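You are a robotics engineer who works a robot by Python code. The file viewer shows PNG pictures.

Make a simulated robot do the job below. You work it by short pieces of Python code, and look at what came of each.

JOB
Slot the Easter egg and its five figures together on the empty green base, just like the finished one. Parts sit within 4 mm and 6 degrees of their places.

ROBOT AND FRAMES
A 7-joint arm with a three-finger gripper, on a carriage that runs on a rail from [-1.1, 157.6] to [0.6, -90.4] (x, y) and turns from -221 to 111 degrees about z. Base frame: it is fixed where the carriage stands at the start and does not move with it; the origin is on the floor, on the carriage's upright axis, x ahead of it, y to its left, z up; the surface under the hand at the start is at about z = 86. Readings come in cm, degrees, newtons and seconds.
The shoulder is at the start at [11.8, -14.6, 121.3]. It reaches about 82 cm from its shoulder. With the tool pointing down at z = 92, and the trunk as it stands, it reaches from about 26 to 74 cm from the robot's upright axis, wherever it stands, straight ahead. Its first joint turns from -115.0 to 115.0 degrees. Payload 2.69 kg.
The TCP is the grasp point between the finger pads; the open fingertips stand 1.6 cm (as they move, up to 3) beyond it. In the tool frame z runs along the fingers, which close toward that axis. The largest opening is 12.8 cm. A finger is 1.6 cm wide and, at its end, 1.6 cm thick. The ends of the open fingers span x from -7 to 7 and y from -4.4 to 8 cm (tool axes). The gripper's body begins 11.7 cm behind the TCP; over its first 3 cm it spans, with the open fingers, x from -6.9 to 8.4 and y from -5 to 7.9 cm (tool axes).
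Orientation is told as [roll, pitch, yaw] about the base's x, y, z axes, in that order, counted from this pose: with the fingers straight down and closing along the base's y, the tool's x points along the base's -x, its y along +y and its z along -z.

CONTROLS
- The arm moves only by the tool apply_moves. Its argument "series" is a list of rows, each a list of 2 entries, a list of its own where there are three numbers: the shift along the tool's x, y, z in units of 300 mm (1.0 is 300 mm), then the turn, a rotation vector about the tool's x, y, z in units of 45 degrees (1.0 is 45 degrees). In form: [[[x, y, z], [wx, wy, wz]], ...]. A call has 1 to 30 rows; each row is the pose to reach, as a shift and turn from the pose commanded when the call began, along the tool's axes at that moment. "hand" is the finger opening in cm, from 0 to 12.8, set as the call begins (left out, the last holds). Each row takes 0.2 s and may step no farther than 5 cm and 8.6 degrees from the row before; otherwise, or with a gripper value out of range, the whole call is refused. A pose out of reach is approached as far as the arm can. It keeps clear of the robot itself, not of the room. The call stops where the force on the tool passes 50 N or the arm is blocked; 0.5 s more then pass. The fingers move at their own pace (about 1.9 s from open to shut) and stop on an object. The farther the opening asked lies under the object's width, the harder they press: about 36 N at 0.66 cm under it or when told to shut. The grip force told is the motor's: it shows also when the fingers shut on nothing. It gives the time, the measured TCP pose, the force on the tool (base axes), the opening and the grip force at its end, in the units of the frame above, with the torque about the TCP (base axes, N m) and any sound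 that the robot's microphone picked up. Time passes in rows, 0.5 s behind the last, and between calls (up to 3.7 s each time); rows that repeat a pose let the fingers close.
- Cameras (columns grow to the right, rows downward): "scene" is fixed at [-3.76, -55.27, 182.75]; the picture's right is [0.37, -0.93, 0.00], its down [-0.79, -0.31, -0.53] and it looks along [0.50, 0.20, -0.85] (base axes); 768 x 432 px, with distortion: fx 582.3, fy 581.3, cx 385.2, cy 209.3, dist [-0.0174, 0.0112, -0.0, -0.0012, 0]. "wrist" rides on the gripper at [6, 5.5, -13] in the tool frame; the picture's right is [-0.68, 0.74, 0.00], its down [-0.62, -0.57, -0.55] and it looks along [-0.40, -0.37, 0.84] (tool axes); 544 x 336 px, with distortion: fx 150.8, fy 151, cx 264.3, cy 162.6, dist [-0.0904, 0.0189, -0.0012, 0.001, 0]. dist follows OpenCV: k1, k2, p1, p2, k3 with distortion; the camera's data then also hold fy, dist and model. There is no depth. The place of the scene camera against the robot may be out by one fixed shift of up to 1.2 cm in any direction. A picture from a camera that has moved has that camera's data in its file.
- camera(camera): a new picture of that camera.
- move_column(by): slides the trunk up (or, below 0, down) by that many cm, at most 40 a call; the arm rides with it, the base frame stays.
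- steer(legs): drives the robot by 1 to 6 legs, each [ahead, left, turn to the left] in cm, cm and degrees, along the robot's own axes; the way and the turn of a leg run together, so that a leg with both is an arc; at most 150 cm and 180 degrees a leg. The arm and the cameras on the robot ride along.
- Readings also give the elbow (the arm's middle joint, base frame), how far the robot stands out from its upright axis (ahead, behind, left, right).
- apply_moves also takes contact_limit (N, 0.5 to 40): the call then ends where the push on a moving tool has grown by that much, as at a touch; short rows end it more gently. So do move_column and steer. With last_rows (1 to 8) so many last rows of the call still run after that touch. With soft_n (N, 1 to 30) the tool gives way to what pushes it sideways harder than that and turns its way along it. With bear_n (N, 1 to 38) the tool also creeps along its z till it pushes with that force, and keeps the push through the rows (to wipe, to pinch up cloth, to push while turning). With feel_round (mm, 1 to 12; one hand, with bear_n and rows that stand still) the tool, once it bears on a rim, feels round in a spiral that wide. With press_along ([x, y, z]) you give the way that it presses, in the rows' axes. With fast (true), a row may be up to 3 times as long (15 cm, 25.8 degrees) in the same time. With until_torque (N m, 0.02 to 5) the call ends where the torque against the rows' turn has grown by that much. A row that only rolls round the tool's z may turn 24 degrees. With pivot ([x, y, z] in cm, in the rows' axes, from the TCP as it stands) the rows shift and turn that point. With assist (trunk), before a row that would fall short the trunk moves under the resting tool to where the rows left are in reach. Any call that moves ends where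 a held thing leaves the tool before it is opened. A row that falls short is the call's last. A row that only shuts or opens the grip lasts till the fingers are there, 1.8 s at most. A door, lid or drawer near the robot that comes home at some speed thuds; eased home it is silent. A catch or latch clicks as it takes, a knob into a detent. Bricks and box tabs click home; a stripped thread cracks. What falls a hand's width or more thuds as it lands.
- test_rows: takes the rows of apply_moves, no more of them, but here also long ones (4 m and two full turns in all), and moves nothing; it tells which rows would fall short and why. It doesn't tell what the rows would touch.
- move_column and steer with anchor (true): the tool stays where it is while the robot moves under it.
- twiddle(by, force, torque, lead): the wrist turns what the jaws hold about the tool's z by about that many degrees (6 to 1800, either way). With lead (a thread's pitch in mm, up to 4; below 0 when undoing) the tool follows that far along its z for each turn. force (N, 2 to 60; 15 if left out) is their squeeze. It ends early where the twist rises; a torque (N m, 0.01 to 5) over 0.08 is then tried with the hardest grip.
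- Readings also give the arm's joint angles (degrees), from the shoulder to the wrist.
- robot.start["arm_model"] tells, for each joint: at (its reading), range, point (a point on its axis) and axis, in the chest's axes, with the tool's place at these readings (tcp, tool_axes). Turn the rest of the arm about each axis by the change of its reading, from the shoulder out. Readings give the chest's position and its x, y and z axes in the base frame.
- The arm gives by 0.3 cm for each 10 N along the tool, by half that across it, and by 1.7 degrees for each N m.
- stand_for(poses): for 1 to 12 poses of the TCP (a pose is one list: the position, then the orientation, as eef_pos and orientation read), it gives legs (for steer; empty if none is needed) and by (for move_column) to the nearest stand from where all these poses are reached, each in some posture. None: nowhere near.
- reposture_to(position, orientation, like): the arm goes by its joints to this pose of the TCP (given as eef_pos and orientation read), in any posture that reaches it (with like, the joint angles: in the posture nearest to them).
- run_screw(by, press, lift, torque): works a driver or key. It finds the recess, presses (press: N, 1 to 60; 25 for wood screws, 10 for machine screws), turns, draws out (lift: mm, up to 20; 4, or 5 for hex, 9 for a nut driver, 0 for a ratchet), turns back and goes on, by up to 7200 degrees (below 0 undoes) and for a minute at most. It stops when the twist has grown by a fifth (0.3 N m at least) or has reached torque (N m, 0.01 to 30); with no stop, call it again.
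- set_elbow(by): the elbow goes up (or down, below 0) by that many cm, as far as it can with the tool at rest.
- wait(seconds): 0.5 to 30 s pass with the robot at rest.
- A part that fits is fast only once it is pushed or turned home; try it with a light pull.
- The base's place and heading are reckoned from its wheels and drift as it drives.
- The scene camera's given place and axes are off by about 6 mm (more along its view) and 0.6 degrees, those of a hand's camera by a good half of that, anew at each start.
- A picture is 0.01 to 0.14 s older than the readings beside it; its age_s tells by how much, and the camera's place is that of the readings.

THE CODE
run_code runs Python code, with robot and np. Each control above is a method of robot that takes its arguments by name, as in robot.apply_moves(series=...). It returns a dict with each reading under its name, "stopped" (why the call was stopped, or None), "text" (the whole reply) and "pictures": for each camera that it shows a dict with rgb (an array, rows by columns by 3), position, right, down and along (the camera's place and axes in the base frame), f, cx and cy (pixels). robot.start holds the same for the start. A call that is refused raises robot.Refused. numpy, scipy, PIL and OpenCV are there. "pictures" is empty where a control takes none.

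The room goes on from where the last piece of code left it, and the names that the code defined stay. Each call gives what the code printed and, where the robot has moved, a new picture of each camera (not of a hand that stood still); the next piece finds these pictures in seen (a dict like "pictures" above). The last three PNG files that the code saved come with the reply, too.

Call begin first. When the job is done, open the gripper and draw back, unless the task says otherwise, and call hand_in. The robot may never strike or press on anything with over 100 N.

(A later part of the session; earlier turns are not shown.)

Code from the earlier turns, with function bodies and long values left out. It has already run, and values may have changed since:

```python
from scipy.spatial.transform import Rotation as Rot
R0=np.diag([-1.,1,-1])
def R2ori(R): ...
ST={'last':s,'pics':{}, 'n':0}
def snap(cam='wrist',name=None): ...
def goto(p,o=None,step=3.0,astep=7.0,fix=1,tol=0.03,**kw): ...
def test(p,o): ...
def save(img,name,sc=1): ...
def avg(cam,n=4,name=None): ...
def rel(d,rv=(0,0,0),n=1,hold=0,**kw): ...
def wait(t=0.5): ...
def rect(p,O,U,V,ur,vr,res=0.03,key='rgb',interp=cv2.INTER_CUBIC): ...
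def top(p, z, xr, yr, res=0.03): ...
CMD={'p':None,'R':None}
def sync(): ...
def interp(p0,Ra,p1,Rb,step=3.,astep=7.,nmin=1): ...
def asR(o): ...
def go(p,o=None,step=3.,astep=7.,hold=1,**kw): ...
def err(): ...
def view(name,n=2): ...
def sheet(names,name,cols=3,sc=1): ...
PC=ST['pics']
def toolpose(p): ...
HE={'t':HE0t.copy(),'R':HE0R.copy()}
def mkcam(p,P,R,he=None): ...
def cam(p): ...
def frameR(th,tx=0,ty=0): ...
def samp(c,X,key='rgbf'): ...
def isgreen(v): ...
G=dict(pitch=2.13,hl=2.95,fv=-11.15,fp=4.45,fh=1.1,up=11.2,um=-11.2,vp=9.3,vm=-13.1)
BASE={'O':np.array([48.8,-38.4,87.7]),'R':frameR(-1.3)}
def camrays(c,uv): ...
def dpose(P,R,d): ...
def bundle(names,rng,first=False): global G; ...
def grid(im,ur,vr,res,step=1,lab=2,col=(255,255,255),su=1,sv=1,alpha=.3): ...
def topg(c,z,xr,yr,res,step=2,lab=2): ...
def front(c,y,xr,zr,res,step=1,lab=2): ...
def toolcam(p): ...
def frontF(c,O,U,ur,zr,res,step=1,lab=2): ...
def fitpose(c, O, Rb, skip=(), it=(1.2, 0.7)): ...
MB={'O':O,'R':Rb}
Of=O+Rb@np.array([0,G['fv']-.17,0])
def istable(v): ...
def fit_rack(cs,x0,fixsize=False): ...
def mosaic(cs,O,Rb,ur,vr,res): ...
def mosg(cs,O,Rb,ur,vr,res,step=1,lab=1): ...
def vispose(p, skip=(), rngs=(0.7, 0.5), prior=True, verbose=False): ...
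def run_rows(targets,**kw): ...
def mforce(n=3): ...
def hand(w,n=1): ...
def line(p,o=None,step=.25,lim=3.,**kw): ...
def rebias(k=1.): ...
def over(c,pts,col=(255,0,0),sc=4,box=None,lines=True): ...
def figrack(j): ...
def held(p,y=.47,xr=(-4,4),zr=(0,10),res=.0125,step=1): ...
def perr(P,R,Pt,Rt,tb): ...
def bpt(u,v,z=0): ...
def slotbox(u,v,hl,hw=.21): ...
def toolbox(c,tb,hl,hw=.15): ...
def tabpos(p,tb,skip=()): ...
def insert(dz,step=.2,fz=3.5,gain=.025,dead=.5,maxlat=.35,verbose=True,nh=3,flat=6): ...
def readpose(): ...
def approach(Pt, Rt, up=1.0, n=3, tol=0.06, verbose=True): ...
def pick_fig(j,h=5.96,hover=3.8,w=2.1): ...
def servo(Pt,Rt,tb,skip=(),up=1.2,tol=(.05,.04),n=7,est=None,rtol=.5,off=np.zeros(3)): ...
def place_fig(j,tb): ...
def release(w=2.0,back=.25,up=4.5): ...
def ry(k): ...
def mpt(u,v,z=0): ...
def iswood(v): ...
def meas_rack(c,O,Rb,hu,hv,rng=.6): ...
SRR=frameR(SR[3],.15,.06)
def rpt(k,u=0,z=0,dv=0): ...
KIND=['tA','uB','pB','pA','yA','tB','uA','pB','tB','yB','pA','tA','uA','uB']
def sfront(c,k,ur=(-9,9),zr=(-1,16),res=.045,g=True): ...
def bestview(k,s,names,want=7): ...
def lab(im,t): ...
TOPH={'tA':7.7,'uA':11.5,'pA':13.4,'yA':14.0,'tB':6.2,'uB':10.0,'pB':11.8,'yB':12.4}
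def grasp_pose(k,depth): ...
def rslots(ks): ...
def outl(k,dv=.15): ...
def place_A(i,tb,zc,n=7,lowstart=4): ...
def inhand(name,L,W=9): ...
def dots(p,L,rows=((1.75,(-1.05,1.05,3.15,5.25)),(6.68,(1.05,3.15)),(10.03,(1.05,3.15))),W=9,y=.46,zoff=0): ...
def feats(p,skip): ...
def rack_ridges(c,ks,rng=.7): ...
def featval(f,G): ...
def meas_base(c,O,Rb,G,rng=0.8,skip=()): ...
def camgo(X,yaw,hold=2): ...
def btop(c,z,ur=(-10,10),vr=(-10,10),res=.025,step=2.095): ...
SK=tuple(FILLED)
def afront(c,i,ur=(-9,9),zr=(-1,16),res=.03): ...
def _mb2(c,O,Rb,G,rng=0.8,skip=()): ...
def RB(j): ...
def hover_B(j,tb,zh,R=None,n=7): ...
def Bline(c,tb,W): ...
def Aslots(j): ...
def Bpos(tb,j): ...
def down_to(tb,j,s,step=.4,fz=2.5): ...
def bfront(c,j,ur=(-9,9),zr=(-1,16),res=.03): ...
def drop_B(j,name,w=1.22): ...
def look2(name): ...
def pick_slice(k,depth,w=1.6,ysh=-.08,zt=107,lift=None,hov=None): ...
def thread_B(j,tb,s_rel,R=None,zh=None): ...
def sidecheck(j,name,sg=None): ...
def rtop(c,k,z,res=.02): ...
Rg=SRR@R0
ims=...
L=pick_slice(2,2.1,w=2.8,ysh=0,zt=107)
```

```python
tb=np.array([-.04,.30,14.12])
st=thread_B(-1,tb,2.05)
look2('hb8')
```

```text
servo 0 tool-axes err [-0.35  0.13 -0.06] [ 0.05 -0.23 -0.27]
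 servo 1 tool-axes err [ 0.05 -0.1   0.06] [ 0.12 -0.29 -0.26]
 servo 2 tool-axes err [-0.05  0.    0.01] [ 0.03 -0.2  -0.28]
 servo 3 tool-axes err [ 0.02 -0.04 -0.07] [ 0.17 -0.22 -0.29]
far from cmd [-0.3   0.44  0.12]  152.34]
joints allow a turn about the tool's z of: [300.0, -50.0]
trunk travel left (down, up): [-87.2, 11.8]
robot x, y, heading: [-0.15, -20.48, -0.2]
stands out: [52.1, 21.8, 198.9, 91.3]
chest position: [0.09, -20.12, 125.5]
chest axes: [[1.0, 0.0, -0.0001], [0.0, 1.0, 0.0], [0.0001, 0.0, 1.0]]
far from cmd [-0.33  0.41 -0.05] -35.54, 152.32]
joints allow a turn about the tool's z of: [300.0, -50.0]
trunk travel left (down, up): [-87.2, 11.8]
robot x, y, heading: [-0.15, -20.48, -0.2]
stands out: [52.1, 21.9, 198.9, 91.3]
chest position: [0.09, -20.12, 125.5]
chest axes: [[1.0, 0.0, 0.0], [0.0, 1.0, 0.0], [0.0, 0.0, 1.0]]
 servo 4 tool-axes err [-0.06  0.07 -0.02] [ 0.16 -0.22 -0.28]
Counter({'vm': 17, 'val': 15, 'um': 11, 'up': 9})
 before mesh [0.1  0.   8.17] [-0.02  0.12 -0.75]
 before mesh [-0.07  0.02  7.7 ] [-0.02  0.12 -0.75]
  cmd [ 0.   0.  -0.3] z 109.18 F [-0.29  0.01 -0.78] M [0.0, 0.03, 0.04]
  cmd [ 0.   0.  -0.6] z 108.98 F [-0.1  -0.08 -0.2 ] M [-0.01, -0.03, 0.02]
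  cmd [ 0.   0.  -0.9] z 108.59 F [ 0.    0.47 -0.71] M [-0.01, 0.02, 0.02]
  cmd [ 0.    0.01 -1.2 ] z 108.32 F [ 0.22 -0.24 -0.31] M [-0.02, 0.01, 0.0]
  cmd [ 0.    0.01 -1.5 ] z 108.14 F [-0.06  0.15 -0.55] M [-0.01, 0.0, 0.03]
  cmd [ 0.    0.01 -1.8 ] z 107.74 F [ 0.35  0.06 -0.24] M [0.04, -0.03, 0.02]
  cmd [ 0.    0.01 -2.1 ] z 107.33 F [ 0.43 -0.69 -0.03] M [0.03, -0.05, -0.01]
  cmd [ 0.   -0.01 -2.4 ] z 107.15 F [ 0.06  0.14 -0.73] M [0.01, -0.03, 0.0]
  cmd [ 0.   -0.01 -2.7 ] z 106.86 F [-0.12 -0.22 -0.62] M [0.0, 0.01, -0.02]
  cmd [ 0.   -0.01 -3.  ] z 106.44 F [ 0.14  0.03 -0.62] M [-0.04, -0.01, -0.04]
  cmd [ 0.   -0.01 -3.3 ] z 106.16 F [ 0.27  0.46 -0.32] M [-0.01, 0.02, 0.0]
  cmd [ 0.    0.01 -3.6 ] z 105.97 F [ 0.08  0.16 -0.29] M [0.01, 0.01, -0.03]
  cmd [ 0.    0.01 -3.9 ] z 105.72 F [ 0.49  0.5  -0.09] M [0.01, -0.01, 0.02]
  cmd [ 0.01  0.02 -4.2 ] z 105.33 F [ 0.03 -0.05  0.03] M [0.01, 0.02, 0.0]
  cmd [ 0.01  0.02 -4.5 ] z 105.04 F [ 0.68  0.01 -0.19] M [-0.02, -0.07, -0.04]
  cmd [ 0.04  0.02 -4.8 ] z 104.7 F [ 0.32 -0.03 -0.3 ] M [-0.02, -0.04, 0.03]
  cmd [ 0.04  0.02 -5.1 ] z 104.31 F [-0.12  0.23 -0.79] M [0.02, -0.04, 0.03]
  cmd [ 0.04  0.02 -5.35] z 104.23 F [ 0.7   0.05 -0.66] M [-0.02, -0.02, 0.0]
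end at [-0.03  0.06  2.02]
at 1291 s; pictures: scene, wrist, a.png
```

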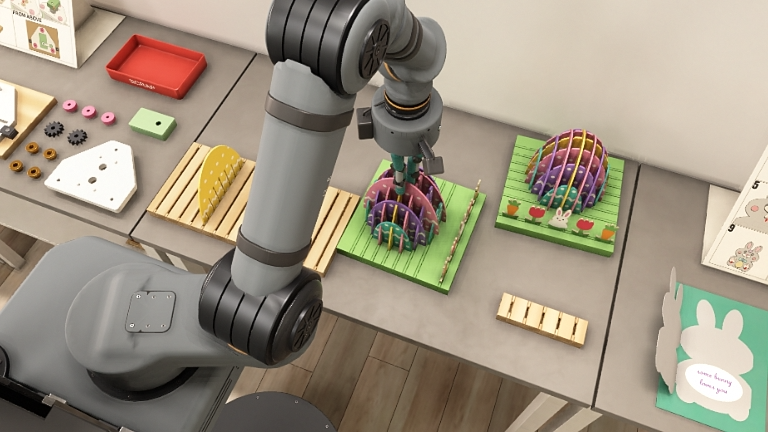

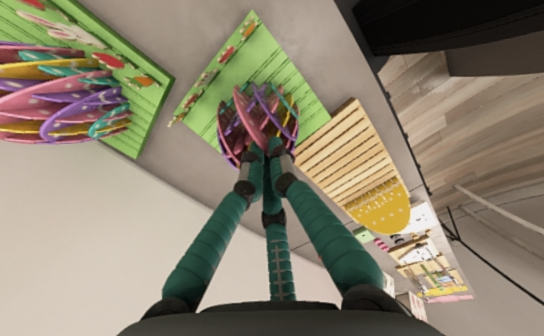

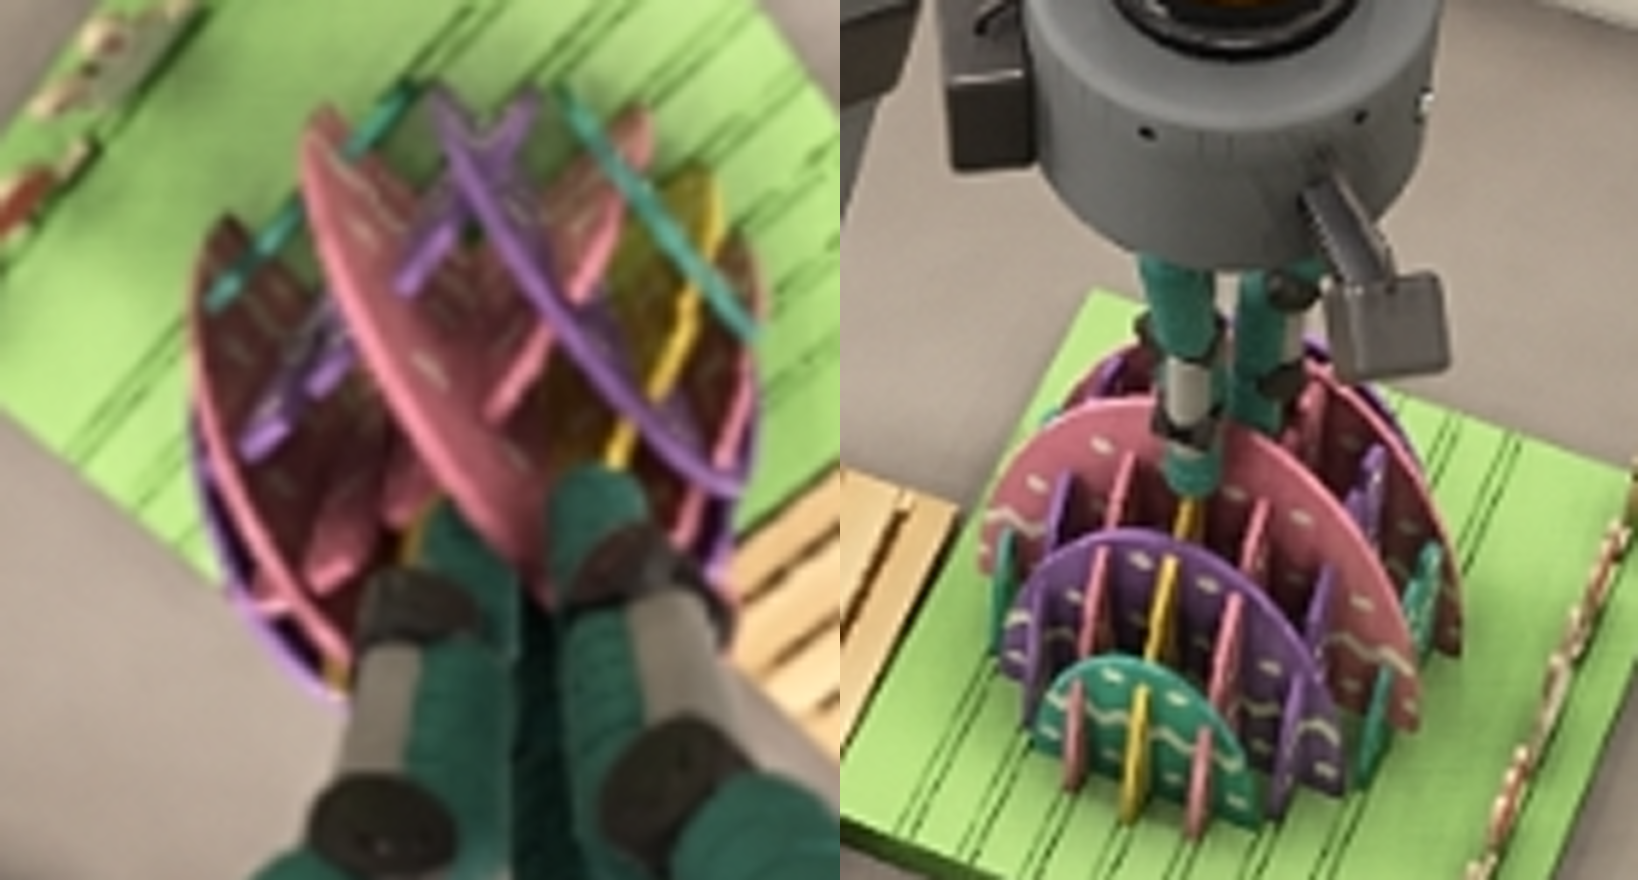

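```python
drop_B(-1,'sc6',w=1.25)
es=[]
for q,o in(([44,-30,110],[0,0,60]),([46,-25,110],[0,0,30]),([44,-20,110],[0,0,0]),([46,-14,110],[0,0,0]),([43,-10,109],[0,0,0])):
    go(q,o,hold=3); es.append(err())
e=np.mean(es,0); print(np.array(es),e)
CMD['p']=CMD['p']+e[:3]; CMD['R']=Rot.from_rotvec(e[3:],degrees=True).as_matrix()@CMD['R']
```

```text
[ 0.05  0.27 -0.18]
t 1293.3 pos [46.87, -38.34, 104.23] ori [0.2, -0.1, 88.1] F [0.2, 0.0, -0.1] M [0.0, 0.03, 0.01] w 1.23 gf 0.0 stop None
None
far from cmd [-0.3   0.43 -0.09] ]
joints allow a turn about the tool's z of: [270.0, -70.0]
trunk travel left (down, up): [-87.2, 11.8]
robot x, y, heading: [-0.15, -20.48, -0.2]
stands out: [42.8, 21.9, 198.9, 91.3]
chest position: [0.05, -20.11, 125.5]
chest axes: [[1.0, 0.0, 0.0003], [0.0, 1.0, -0.0001], [-0.0003, 0.0001, 1.0]]
n 21 sd 0.66 d [-0.07 -0.03  0.12 -0.01 -0.01 -0.03]
far from cmd [-0.25  0.46  0.03] joints allow a turn about the tool's z of: [150.0, -180.0]
trunk travel left (down, up): [-87.2, 11.8]
robot x, y, heading: [-0.15, -20.48, -0.2]
stands out: [52.5, 21.8, 198.9, 91.3]
chest position: [0.21, -20.15, 125.62]
chest axes: [[1.0, 0.0, -0.0003], [0.0, 1.0, -0.0004], [0.0003, 0.0004, 1.0]]
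[[-0.2   0.29 -0.06 -0.26  0.15 -0.2 ]
 [-0.07  0.45 -0.05  0.17  0.1   0.1 ]
 [-0.06  0.47  0.11 -0.1  -0.   -0.  ]
 [-0.25  0.46  0.03 -0.1  -0.    0.1 ]
 [-0.25  0.38  0.08 -0.1  -0.    0.1 ]] [-0.17  0.41  0.02 -0.08  0.05  0.02]
at 1306 s; pictures: scene, wrist, a.png
```

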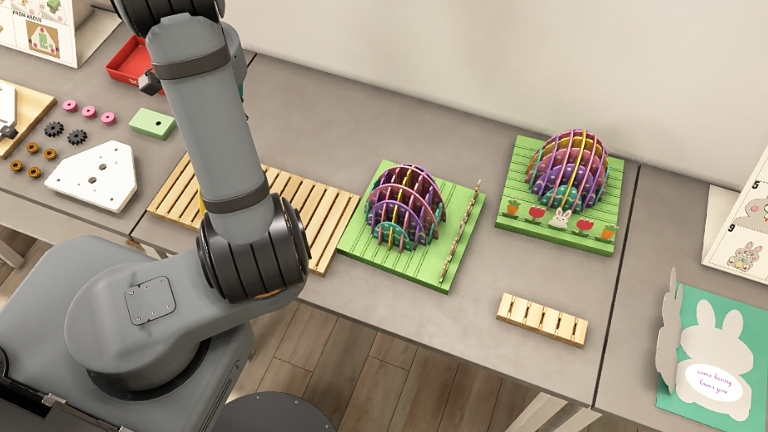

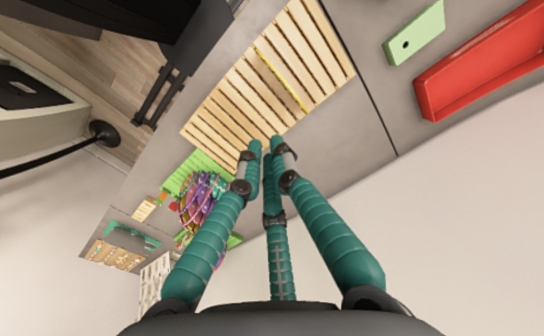

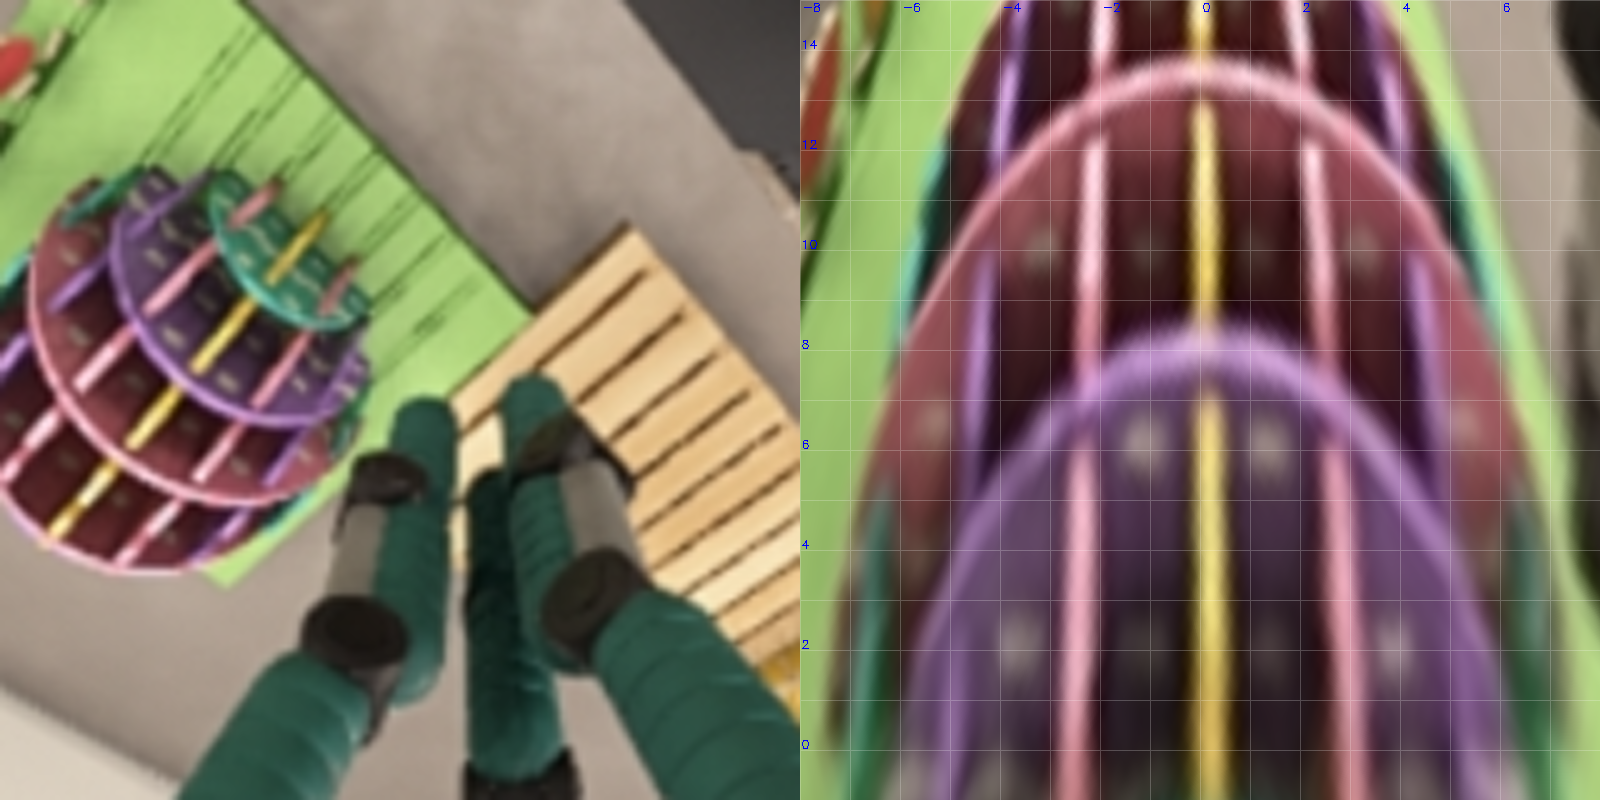

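```python
L=pick_slice(9,2.1,w=2.8,ysh=0,zt=108); print(L, ST['last']['joint angles'])
if L is not None:
    Lb=L+[0,0,1.5]
    go([48,-20,CMD['p'][2]+1],hold=0); go([49,-37,CMD['p'][2]],RB(0),hold=3); print(ST['last']['joint angles']); p=inhand('h14',Lb,8.5); dots(p,Lb)
```

```text
appr [ 0.11 -0.06  0.05] [0.13 0.1  0.13]
 appr [ 0.01 -0.02  0.05] [0.12 0.11 0.13]
 at grasp [-0.06 -0.05 -0.04] [ 0.11  0.   -0.03]
t 1317.9 pos [40.9, -3.87, 101.12] ori [0.4, 0.2, 0.4] F [0.5, -0.3, 0.1] M [0.16, 0.03, -0.06] w 0.92 gf 20.2 stop None
F [0.1  0.22 0.25]
slot in tool [-0.08  0.23 13.19 -0.1   0.21 13.18]
 lift [40.99, -3.86, 101.8] [-0.09 -0.26 -0.04] None
 lift [40.92, -4.0, 102.48] [ 0.07 -0.05 -0.34] None
 lift [41.05, -4.02, 103.33] [-0.05 -0.05 -0.39] None
t 1330.4 pos [41.08, -3.93, 118.22] ori [0.3, 0.2, 0.5] F [0.4, -0.7, -0.7] M [0.01, 0.02, -0.01] w 0.87 gf 19.4 stop None
[-0.09  0.22 13.18] [30.2, -78.4, 12.1, 103.2, -21.0, 76.1, 26.1]
[52.5, -44.8, 14.5, 97.0, -22.9, 80.8, 60.8]
[[ 1.75 -1.05  0.02 -0.52 22.41  1.  ]
 [ 1.75  1.05  0.07 -0.38 19.53  1.  ]
 [ 1.75  3.15 -0.22 -0.66 10.74  1.  ]
 [ 1.75  5.25 -0.15 -0.48 15.99  1.  ]
 [ 6.68  1.05 -0.03 -0.24 23.71  0.  ]
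 [ 6.68  3.15 -0.05 -0.07 21.24  0.  ]
 [10.03  1.05 -0.04 -0.06 29.36  0.  ]
 [10.03  3.15 -0.1  -0.1  31.27  0.  ]]
at 1336 s; pictures: scene, wrist, a.png
```

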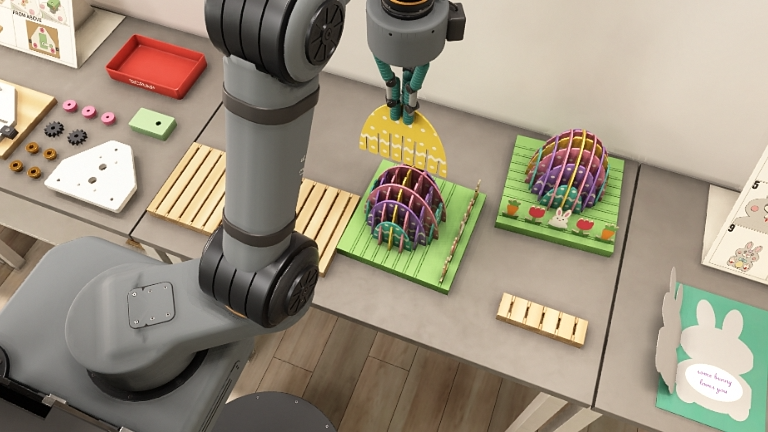

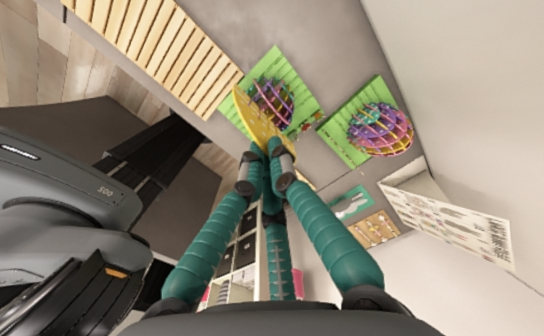

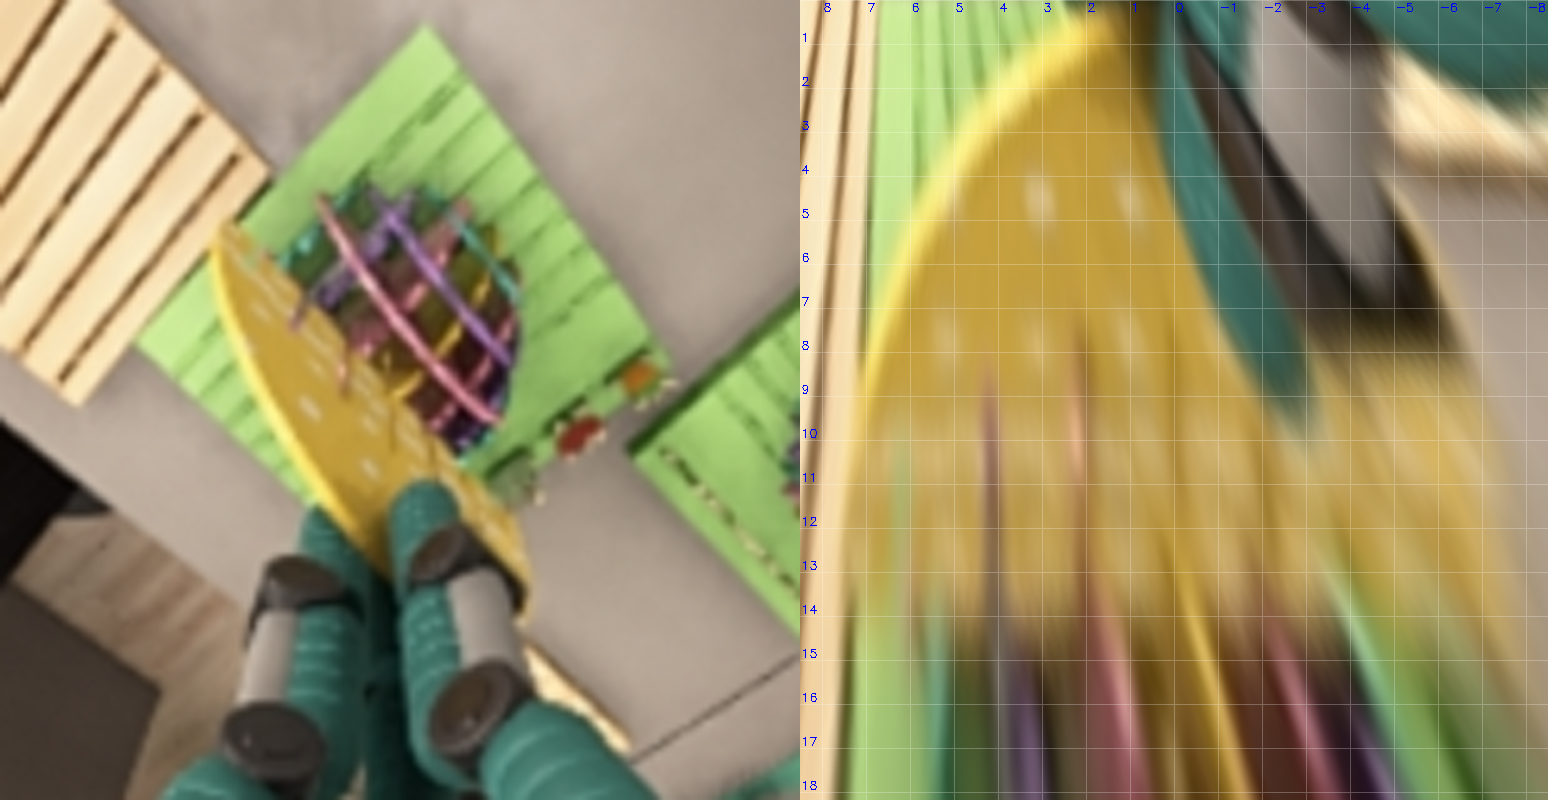

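```python
tb=np.array([-.07,.30,14.63])
st=thread_B(0,tb,2.6)
look2('hb9')
```

```text
servo 0 tool-axes err [-0.12 -0.06  0.05] [-0.07 -0.28  0.07]
 servo 1 tool-axes err [-0.04  0.09 -0.01] [-0.06 -0.22  0.1 ]
 servo 2 tool-axes err [-0.05  0.01  0.03] [-0.06 -0.23  0.11]
Counter({'val': 15, 'up': 11, 'um': 8, 'vp': 8, 'vm': 6})
 before mesh [0.11 0.05 8.68] [-0.21  0.39 -0.61]
 before mesh [-0.04 -0.06  8.14] [-0.21  0.39 -0.61]
  cmd [ 0.   0.  -0.3] z 110.07 F [-0.06 -0.34 -0.72] M [-0.03, 0.0, 0.0]
  cmd [ 0.   0.  -0.6] z 109.8 F [ 0.33  0.06 -0.41] M [0.01, 0.02, -0.01]
  cmd [ 0.   0.  -0.9] z 109.53 F [ 0.31  0.34 -0.23] M [0.02, 0.01, -0.01]
  cmd [ 0.   0.  -1.2] z 109.24 F [ 0.21  0.16 -0.66] M [0.02, 0.0, 0.01]
  cmd [ 0.   0.  -1.5] z 108.83 F [-0.16  0.11 -0.25] M [-0.02, -0.03, 0.0]
  cmd [ 0.   0.  -1.8] z 108.71 F [-0.1   0.14 -0.63] M [0.01, 0.02, -0.01]
  cmd [ 0.   0.  -2.1] z 108.28 F [ 0.26 -0.25 -0.42] M [0.03, 0.03, 0.01]
  cmd [ 0.   0.  -2.4] z 108.0 F [ 0.93  0.3  -0.06] M [0.02, 0.03, 0.0]
  cmd [ 0.03  0.   -2.7 ] z 107.57 F [-0.47  0.53 -0.32] M [0.01, 0.03, 0.04]
  cmd [ 0.01  0.02 -3.  ] z 107.36 F [-0.03  0.24 -0.53] M [-0.04, 0.03, -0.01]
  cmd [ 0.01  0.02 -3.3 ] z 107.03 F [ 0.21  0.5  -0.57] M [-0.02, -0.02, 0.03]
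  cmd [ 0.01  0.03 -3.6 ] z 106.76 F [-0.01 -0.24 -0.59] M [-0.01, 0.0, 0.0]
  cmd [ 0.01  0.03 -3.9 ] z 106.42 F [-0.04  0.1  -0.51] M [-0.05, 0.01, -0.02]
  cmd [ 0.01  0.03 -4.2 ] z 106.16 F [ 0.39  0.14 -0.26] M [-0.02, -0.02, 0.02]
  cmd [ 0.01  0.03 -4.5 ] z 106.0 F [ 0.01 -0.16 -0.37] M [-0.01, 0.0, 0.02]
  cmd [ 0.01  0.03 -4.8 ] z 105.65 F [ 0.28 -0.02 -0.79] M [0.02, 0.02, 0.03]
  cmd [ 0.01  0.03 -5.1 ] z 105.32 F [ 0.   -0.07 -0.17] M [0.01, 0.0, 0.02]
  cmd [ 0.01  0.03 -5.15] z 105.33 F [-0.65 -0.09 -0.56] M [-0.02, -0.02, -0.01]
end at [0.02 0.01 2.66]
at 1365 s; pictures: scene, wrist, a.png
```

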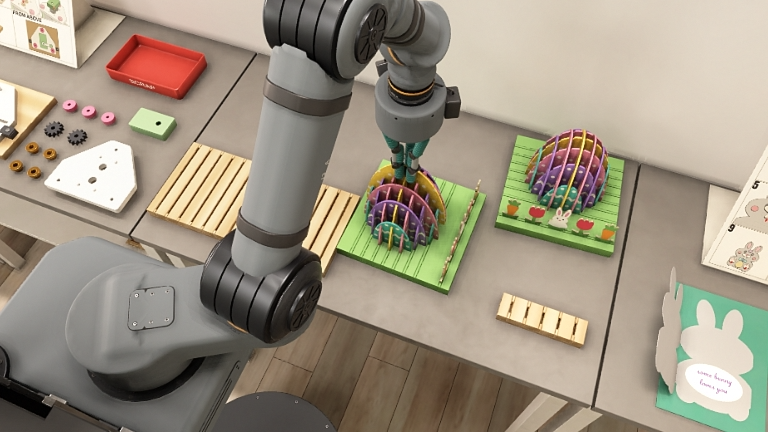

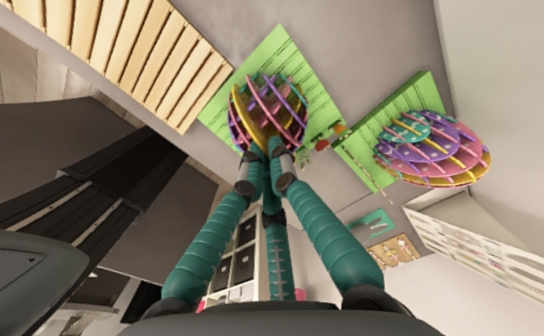

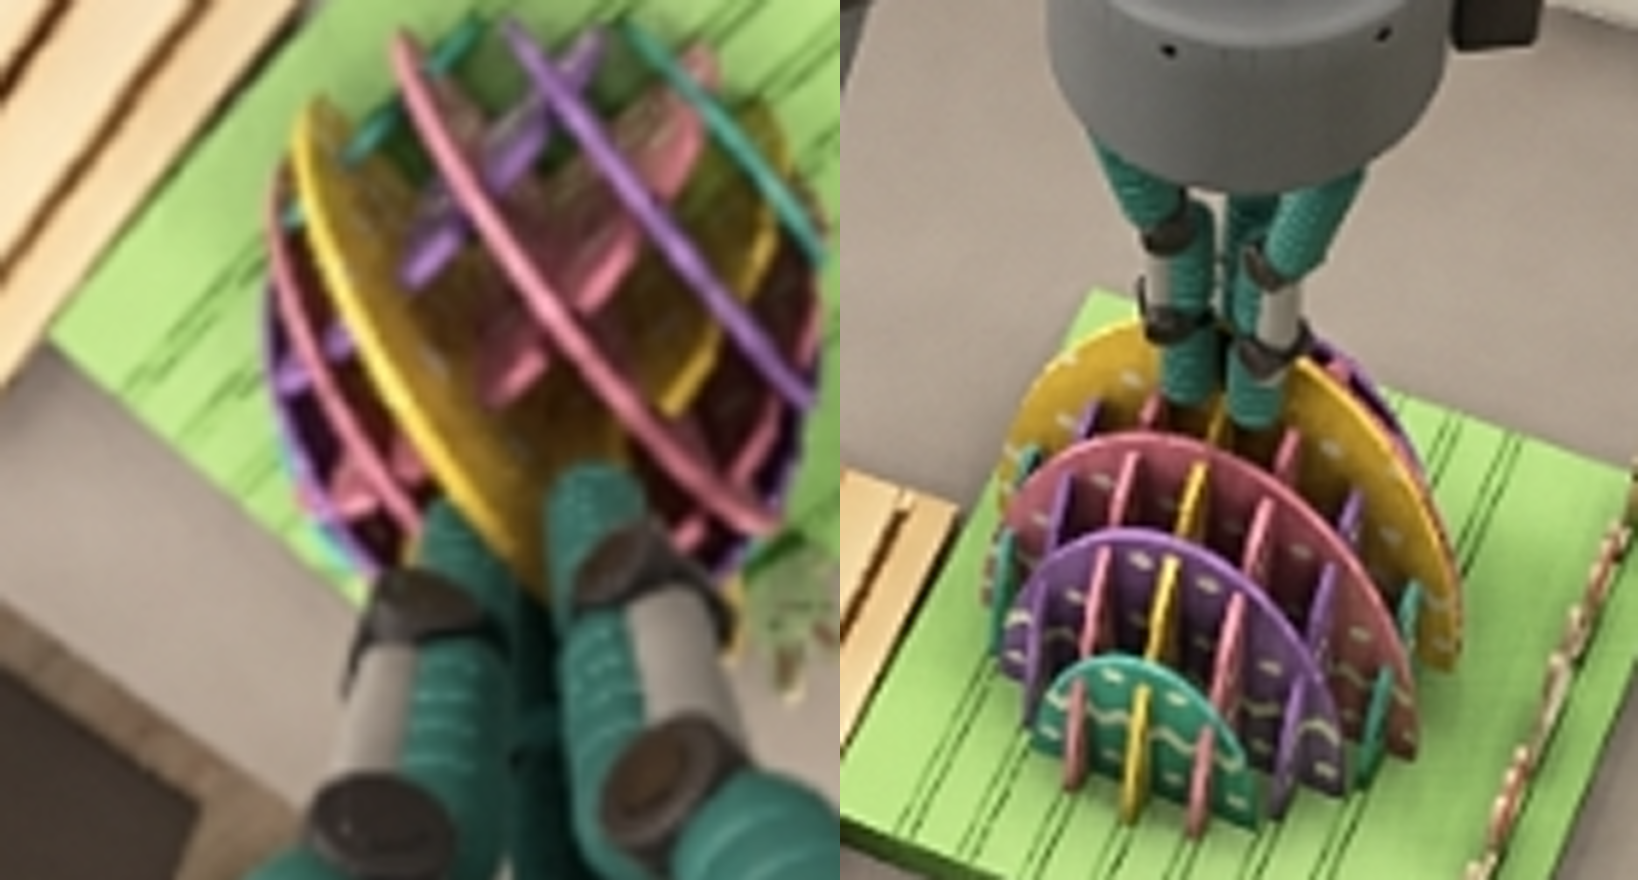

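```python
drop_B(0,'sc7',w=1.3)
```

```text
[-0.25 -0.07 -0.01]
t 1366.4 pos [48.31, -38.39, 105.33] ori [0.2, 0.1, -91.5] F [0.4, 0.4, 0.6] M [0.02, -0.03, -0.01] w 1.3 gf 0.0 stop None
None
n 23 sd 0.23 d [-0.03  0.    0.01 -0.    0.    0.17]
at 1371 s; pictures: scene, wrist, a.png
```

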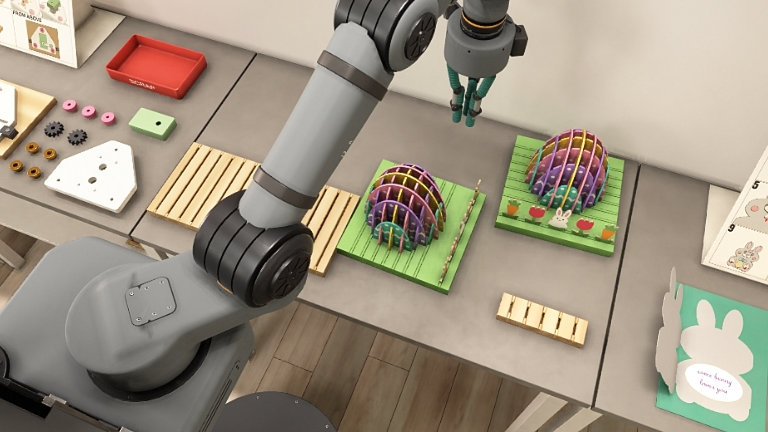

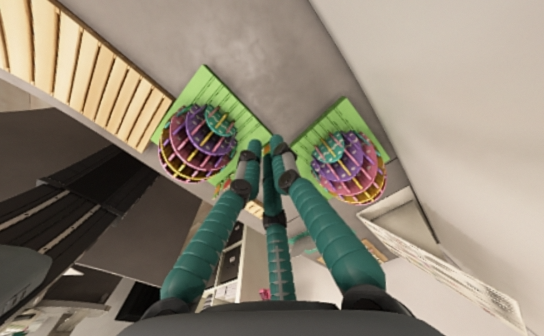

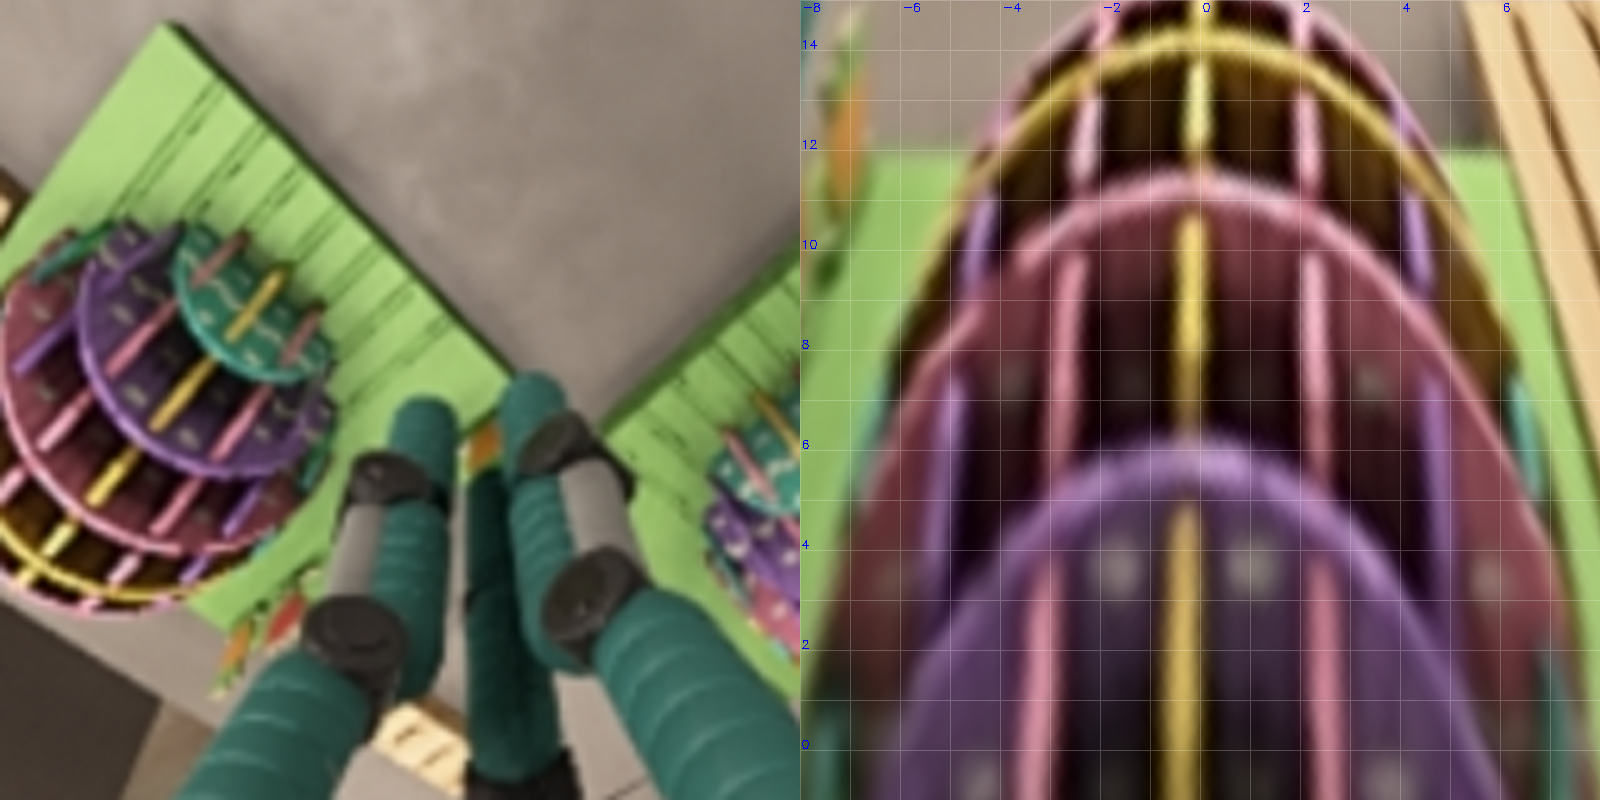

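```python
def rr(c,O,U,ur=(-4.5,4.5),zr=(0,8.5),res=.017,t=''):
    im=rect(c,O,U,[0,0,-1],ur,(-zr[1],-zr[0]),res); return lab(grid(im,ur,(-zr[1],-zr[0]),res,1,1,sv=-1,alpha=.15),t)
ims=[rr(cam('c19'),rpt(0,dv=-.15),SRR[:,0],t='rack tA from -y (+x right)'),
     rr(cam('c18'),rpt(0,dv=-.15),SRR[:,0],t='rack tA from -y'),
     rr(cam('c5'),rpt(0,dv=-.15),SRR[:,0],t='rack tA from -y'),
     rr(cam('f0'),mpt(0,-6.44),MB['R'][:,0],t='model front tA (+u right)'),
     rr(cam('c3'),mpt(-6.44,0),-MB['R'][:,1],t='model -u tB from outside'),
     rr(cam('c19'),mpt(-6.44,0),-MB['R'][:,1],t='model -u tB from outside')]
ims[-1]=rr(cam('c18'),mpt(-6.44,0),-MB['R'][:,1],t='model -u tB from outside')
sheet(ims,'a.png',3)
```

```text
at 1371 s; pictures: a.png
```

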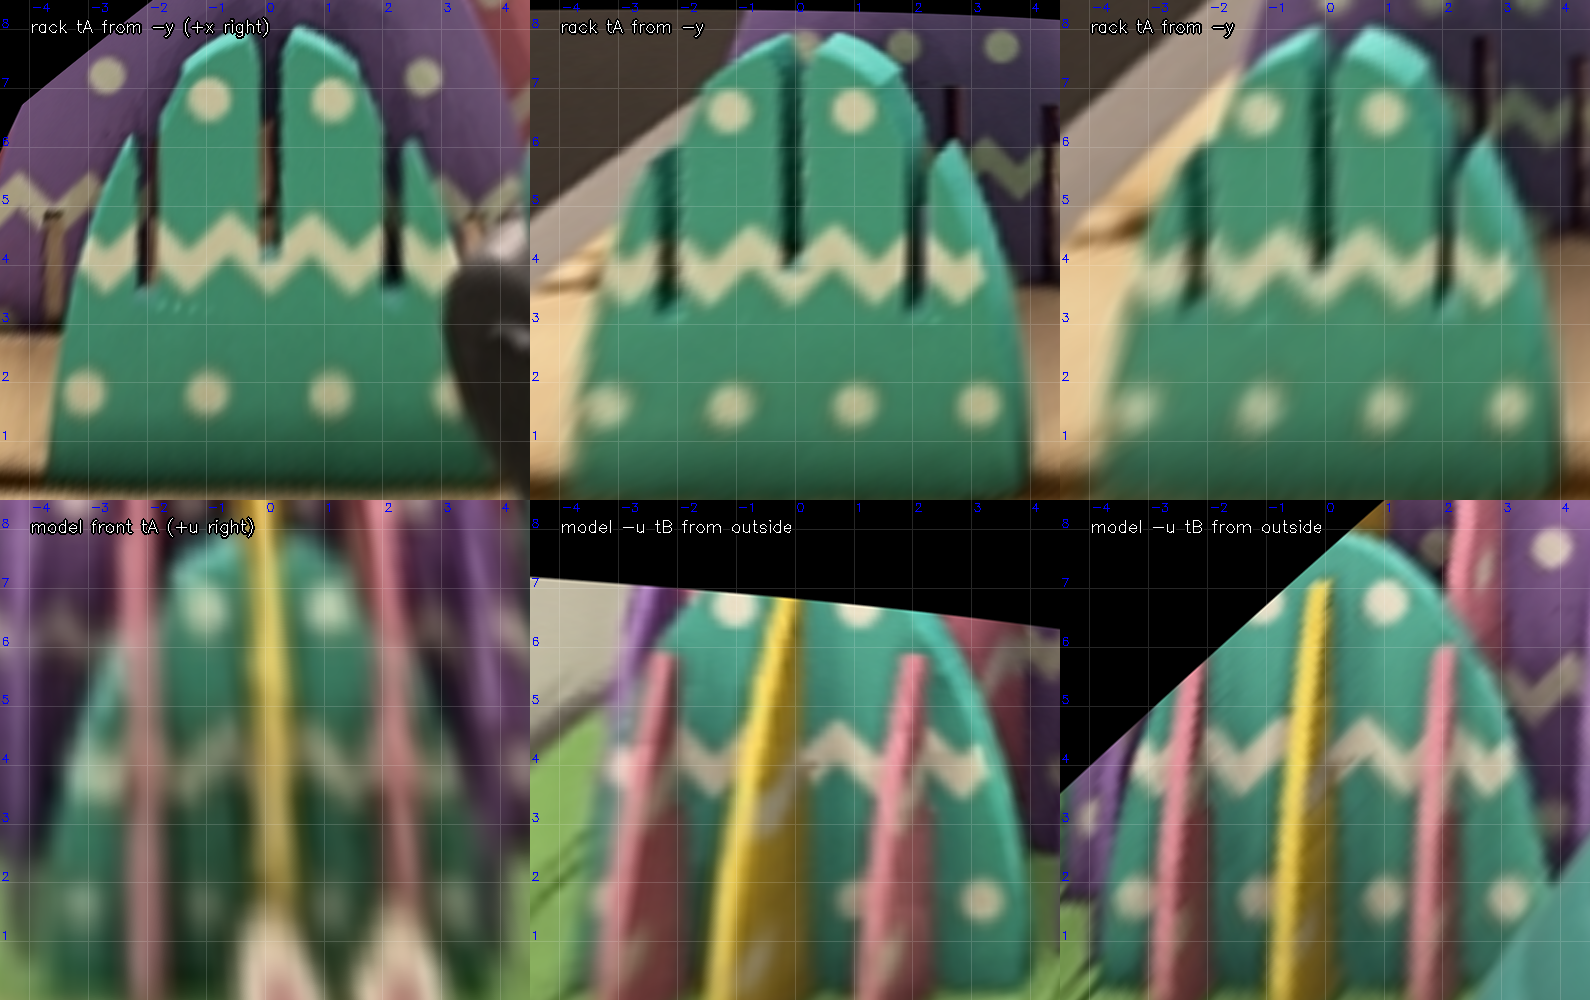

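```python
go([58,-42,111],[0,0,-45],hold=0); hand(12.8,8)
camgo(bpt(0,0,34),0); p=view('fin_top',3); vispose(p,SK,verbose=True)
go([50,-50,112],[0,0,60],hold=0)
P,R=toolpose(PC['f0']); Pm=BASE['O']+BASE['R']@MB['R'].T@(P-MB['O']); Rm=BASE['R']@MB['R'].T@R; print(Pm,R2ori(Rm),test(Pm,Rm))
go([Pm[0],Pm[1],111],Rm,hold=0); line(Pm,step=.5,lim=3); mforce(); p2=view('fin_front',3)
f0=PC['f0']['rgb'][125:275,170:320]; ff=p2['rgb'][125:275,170:320]
save(np.hstack([f0,ff]),'a.png',5.3)
sheet([btop(cam('fin_top'),z,(-9,9),(-12,9),.04) for z in (13.4,11.5,7.7)],'b.png',3)
sheet([frontF(cam('fin_front'),bpt(0,G['fv']-.15),BASE['R'][:,0],(-12,12),(86,96),.02),frontF(cam('f0'),Of,MB['R'][:,0],(-12,12),(86,96),.02)],'c.png',1)
```

```text
n 31 sd 0.35 d [ 0.07 -0.06  0.07 -0.01 -0.01  0.03]
[ 44.16 -55.9  101.03] [ -0.39  -0.05 129.3 ] every row is in reach
far from cmd [0.5  0.55 0.1 ]  and 6.0 degrees)
joints allow a turn about the tool's z of: [340.0, 0.0]
trunk travel left (down, up): [-87.2, 11.8]
robot x, y, heading: [-0.15, -20.48, -0.2]
stands out: [52.6, 21.8, 198.9, 91.3]
chest position: [0.2, -20.09, 125.43]
chest axes: [[1.0, 0.0, 0.0], [0.0, 1.0, 0.0], [0.0, 0.0, 1.0]]
at 1388 s; pictures: scene, wrist, a.png, b.png, c.png
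```

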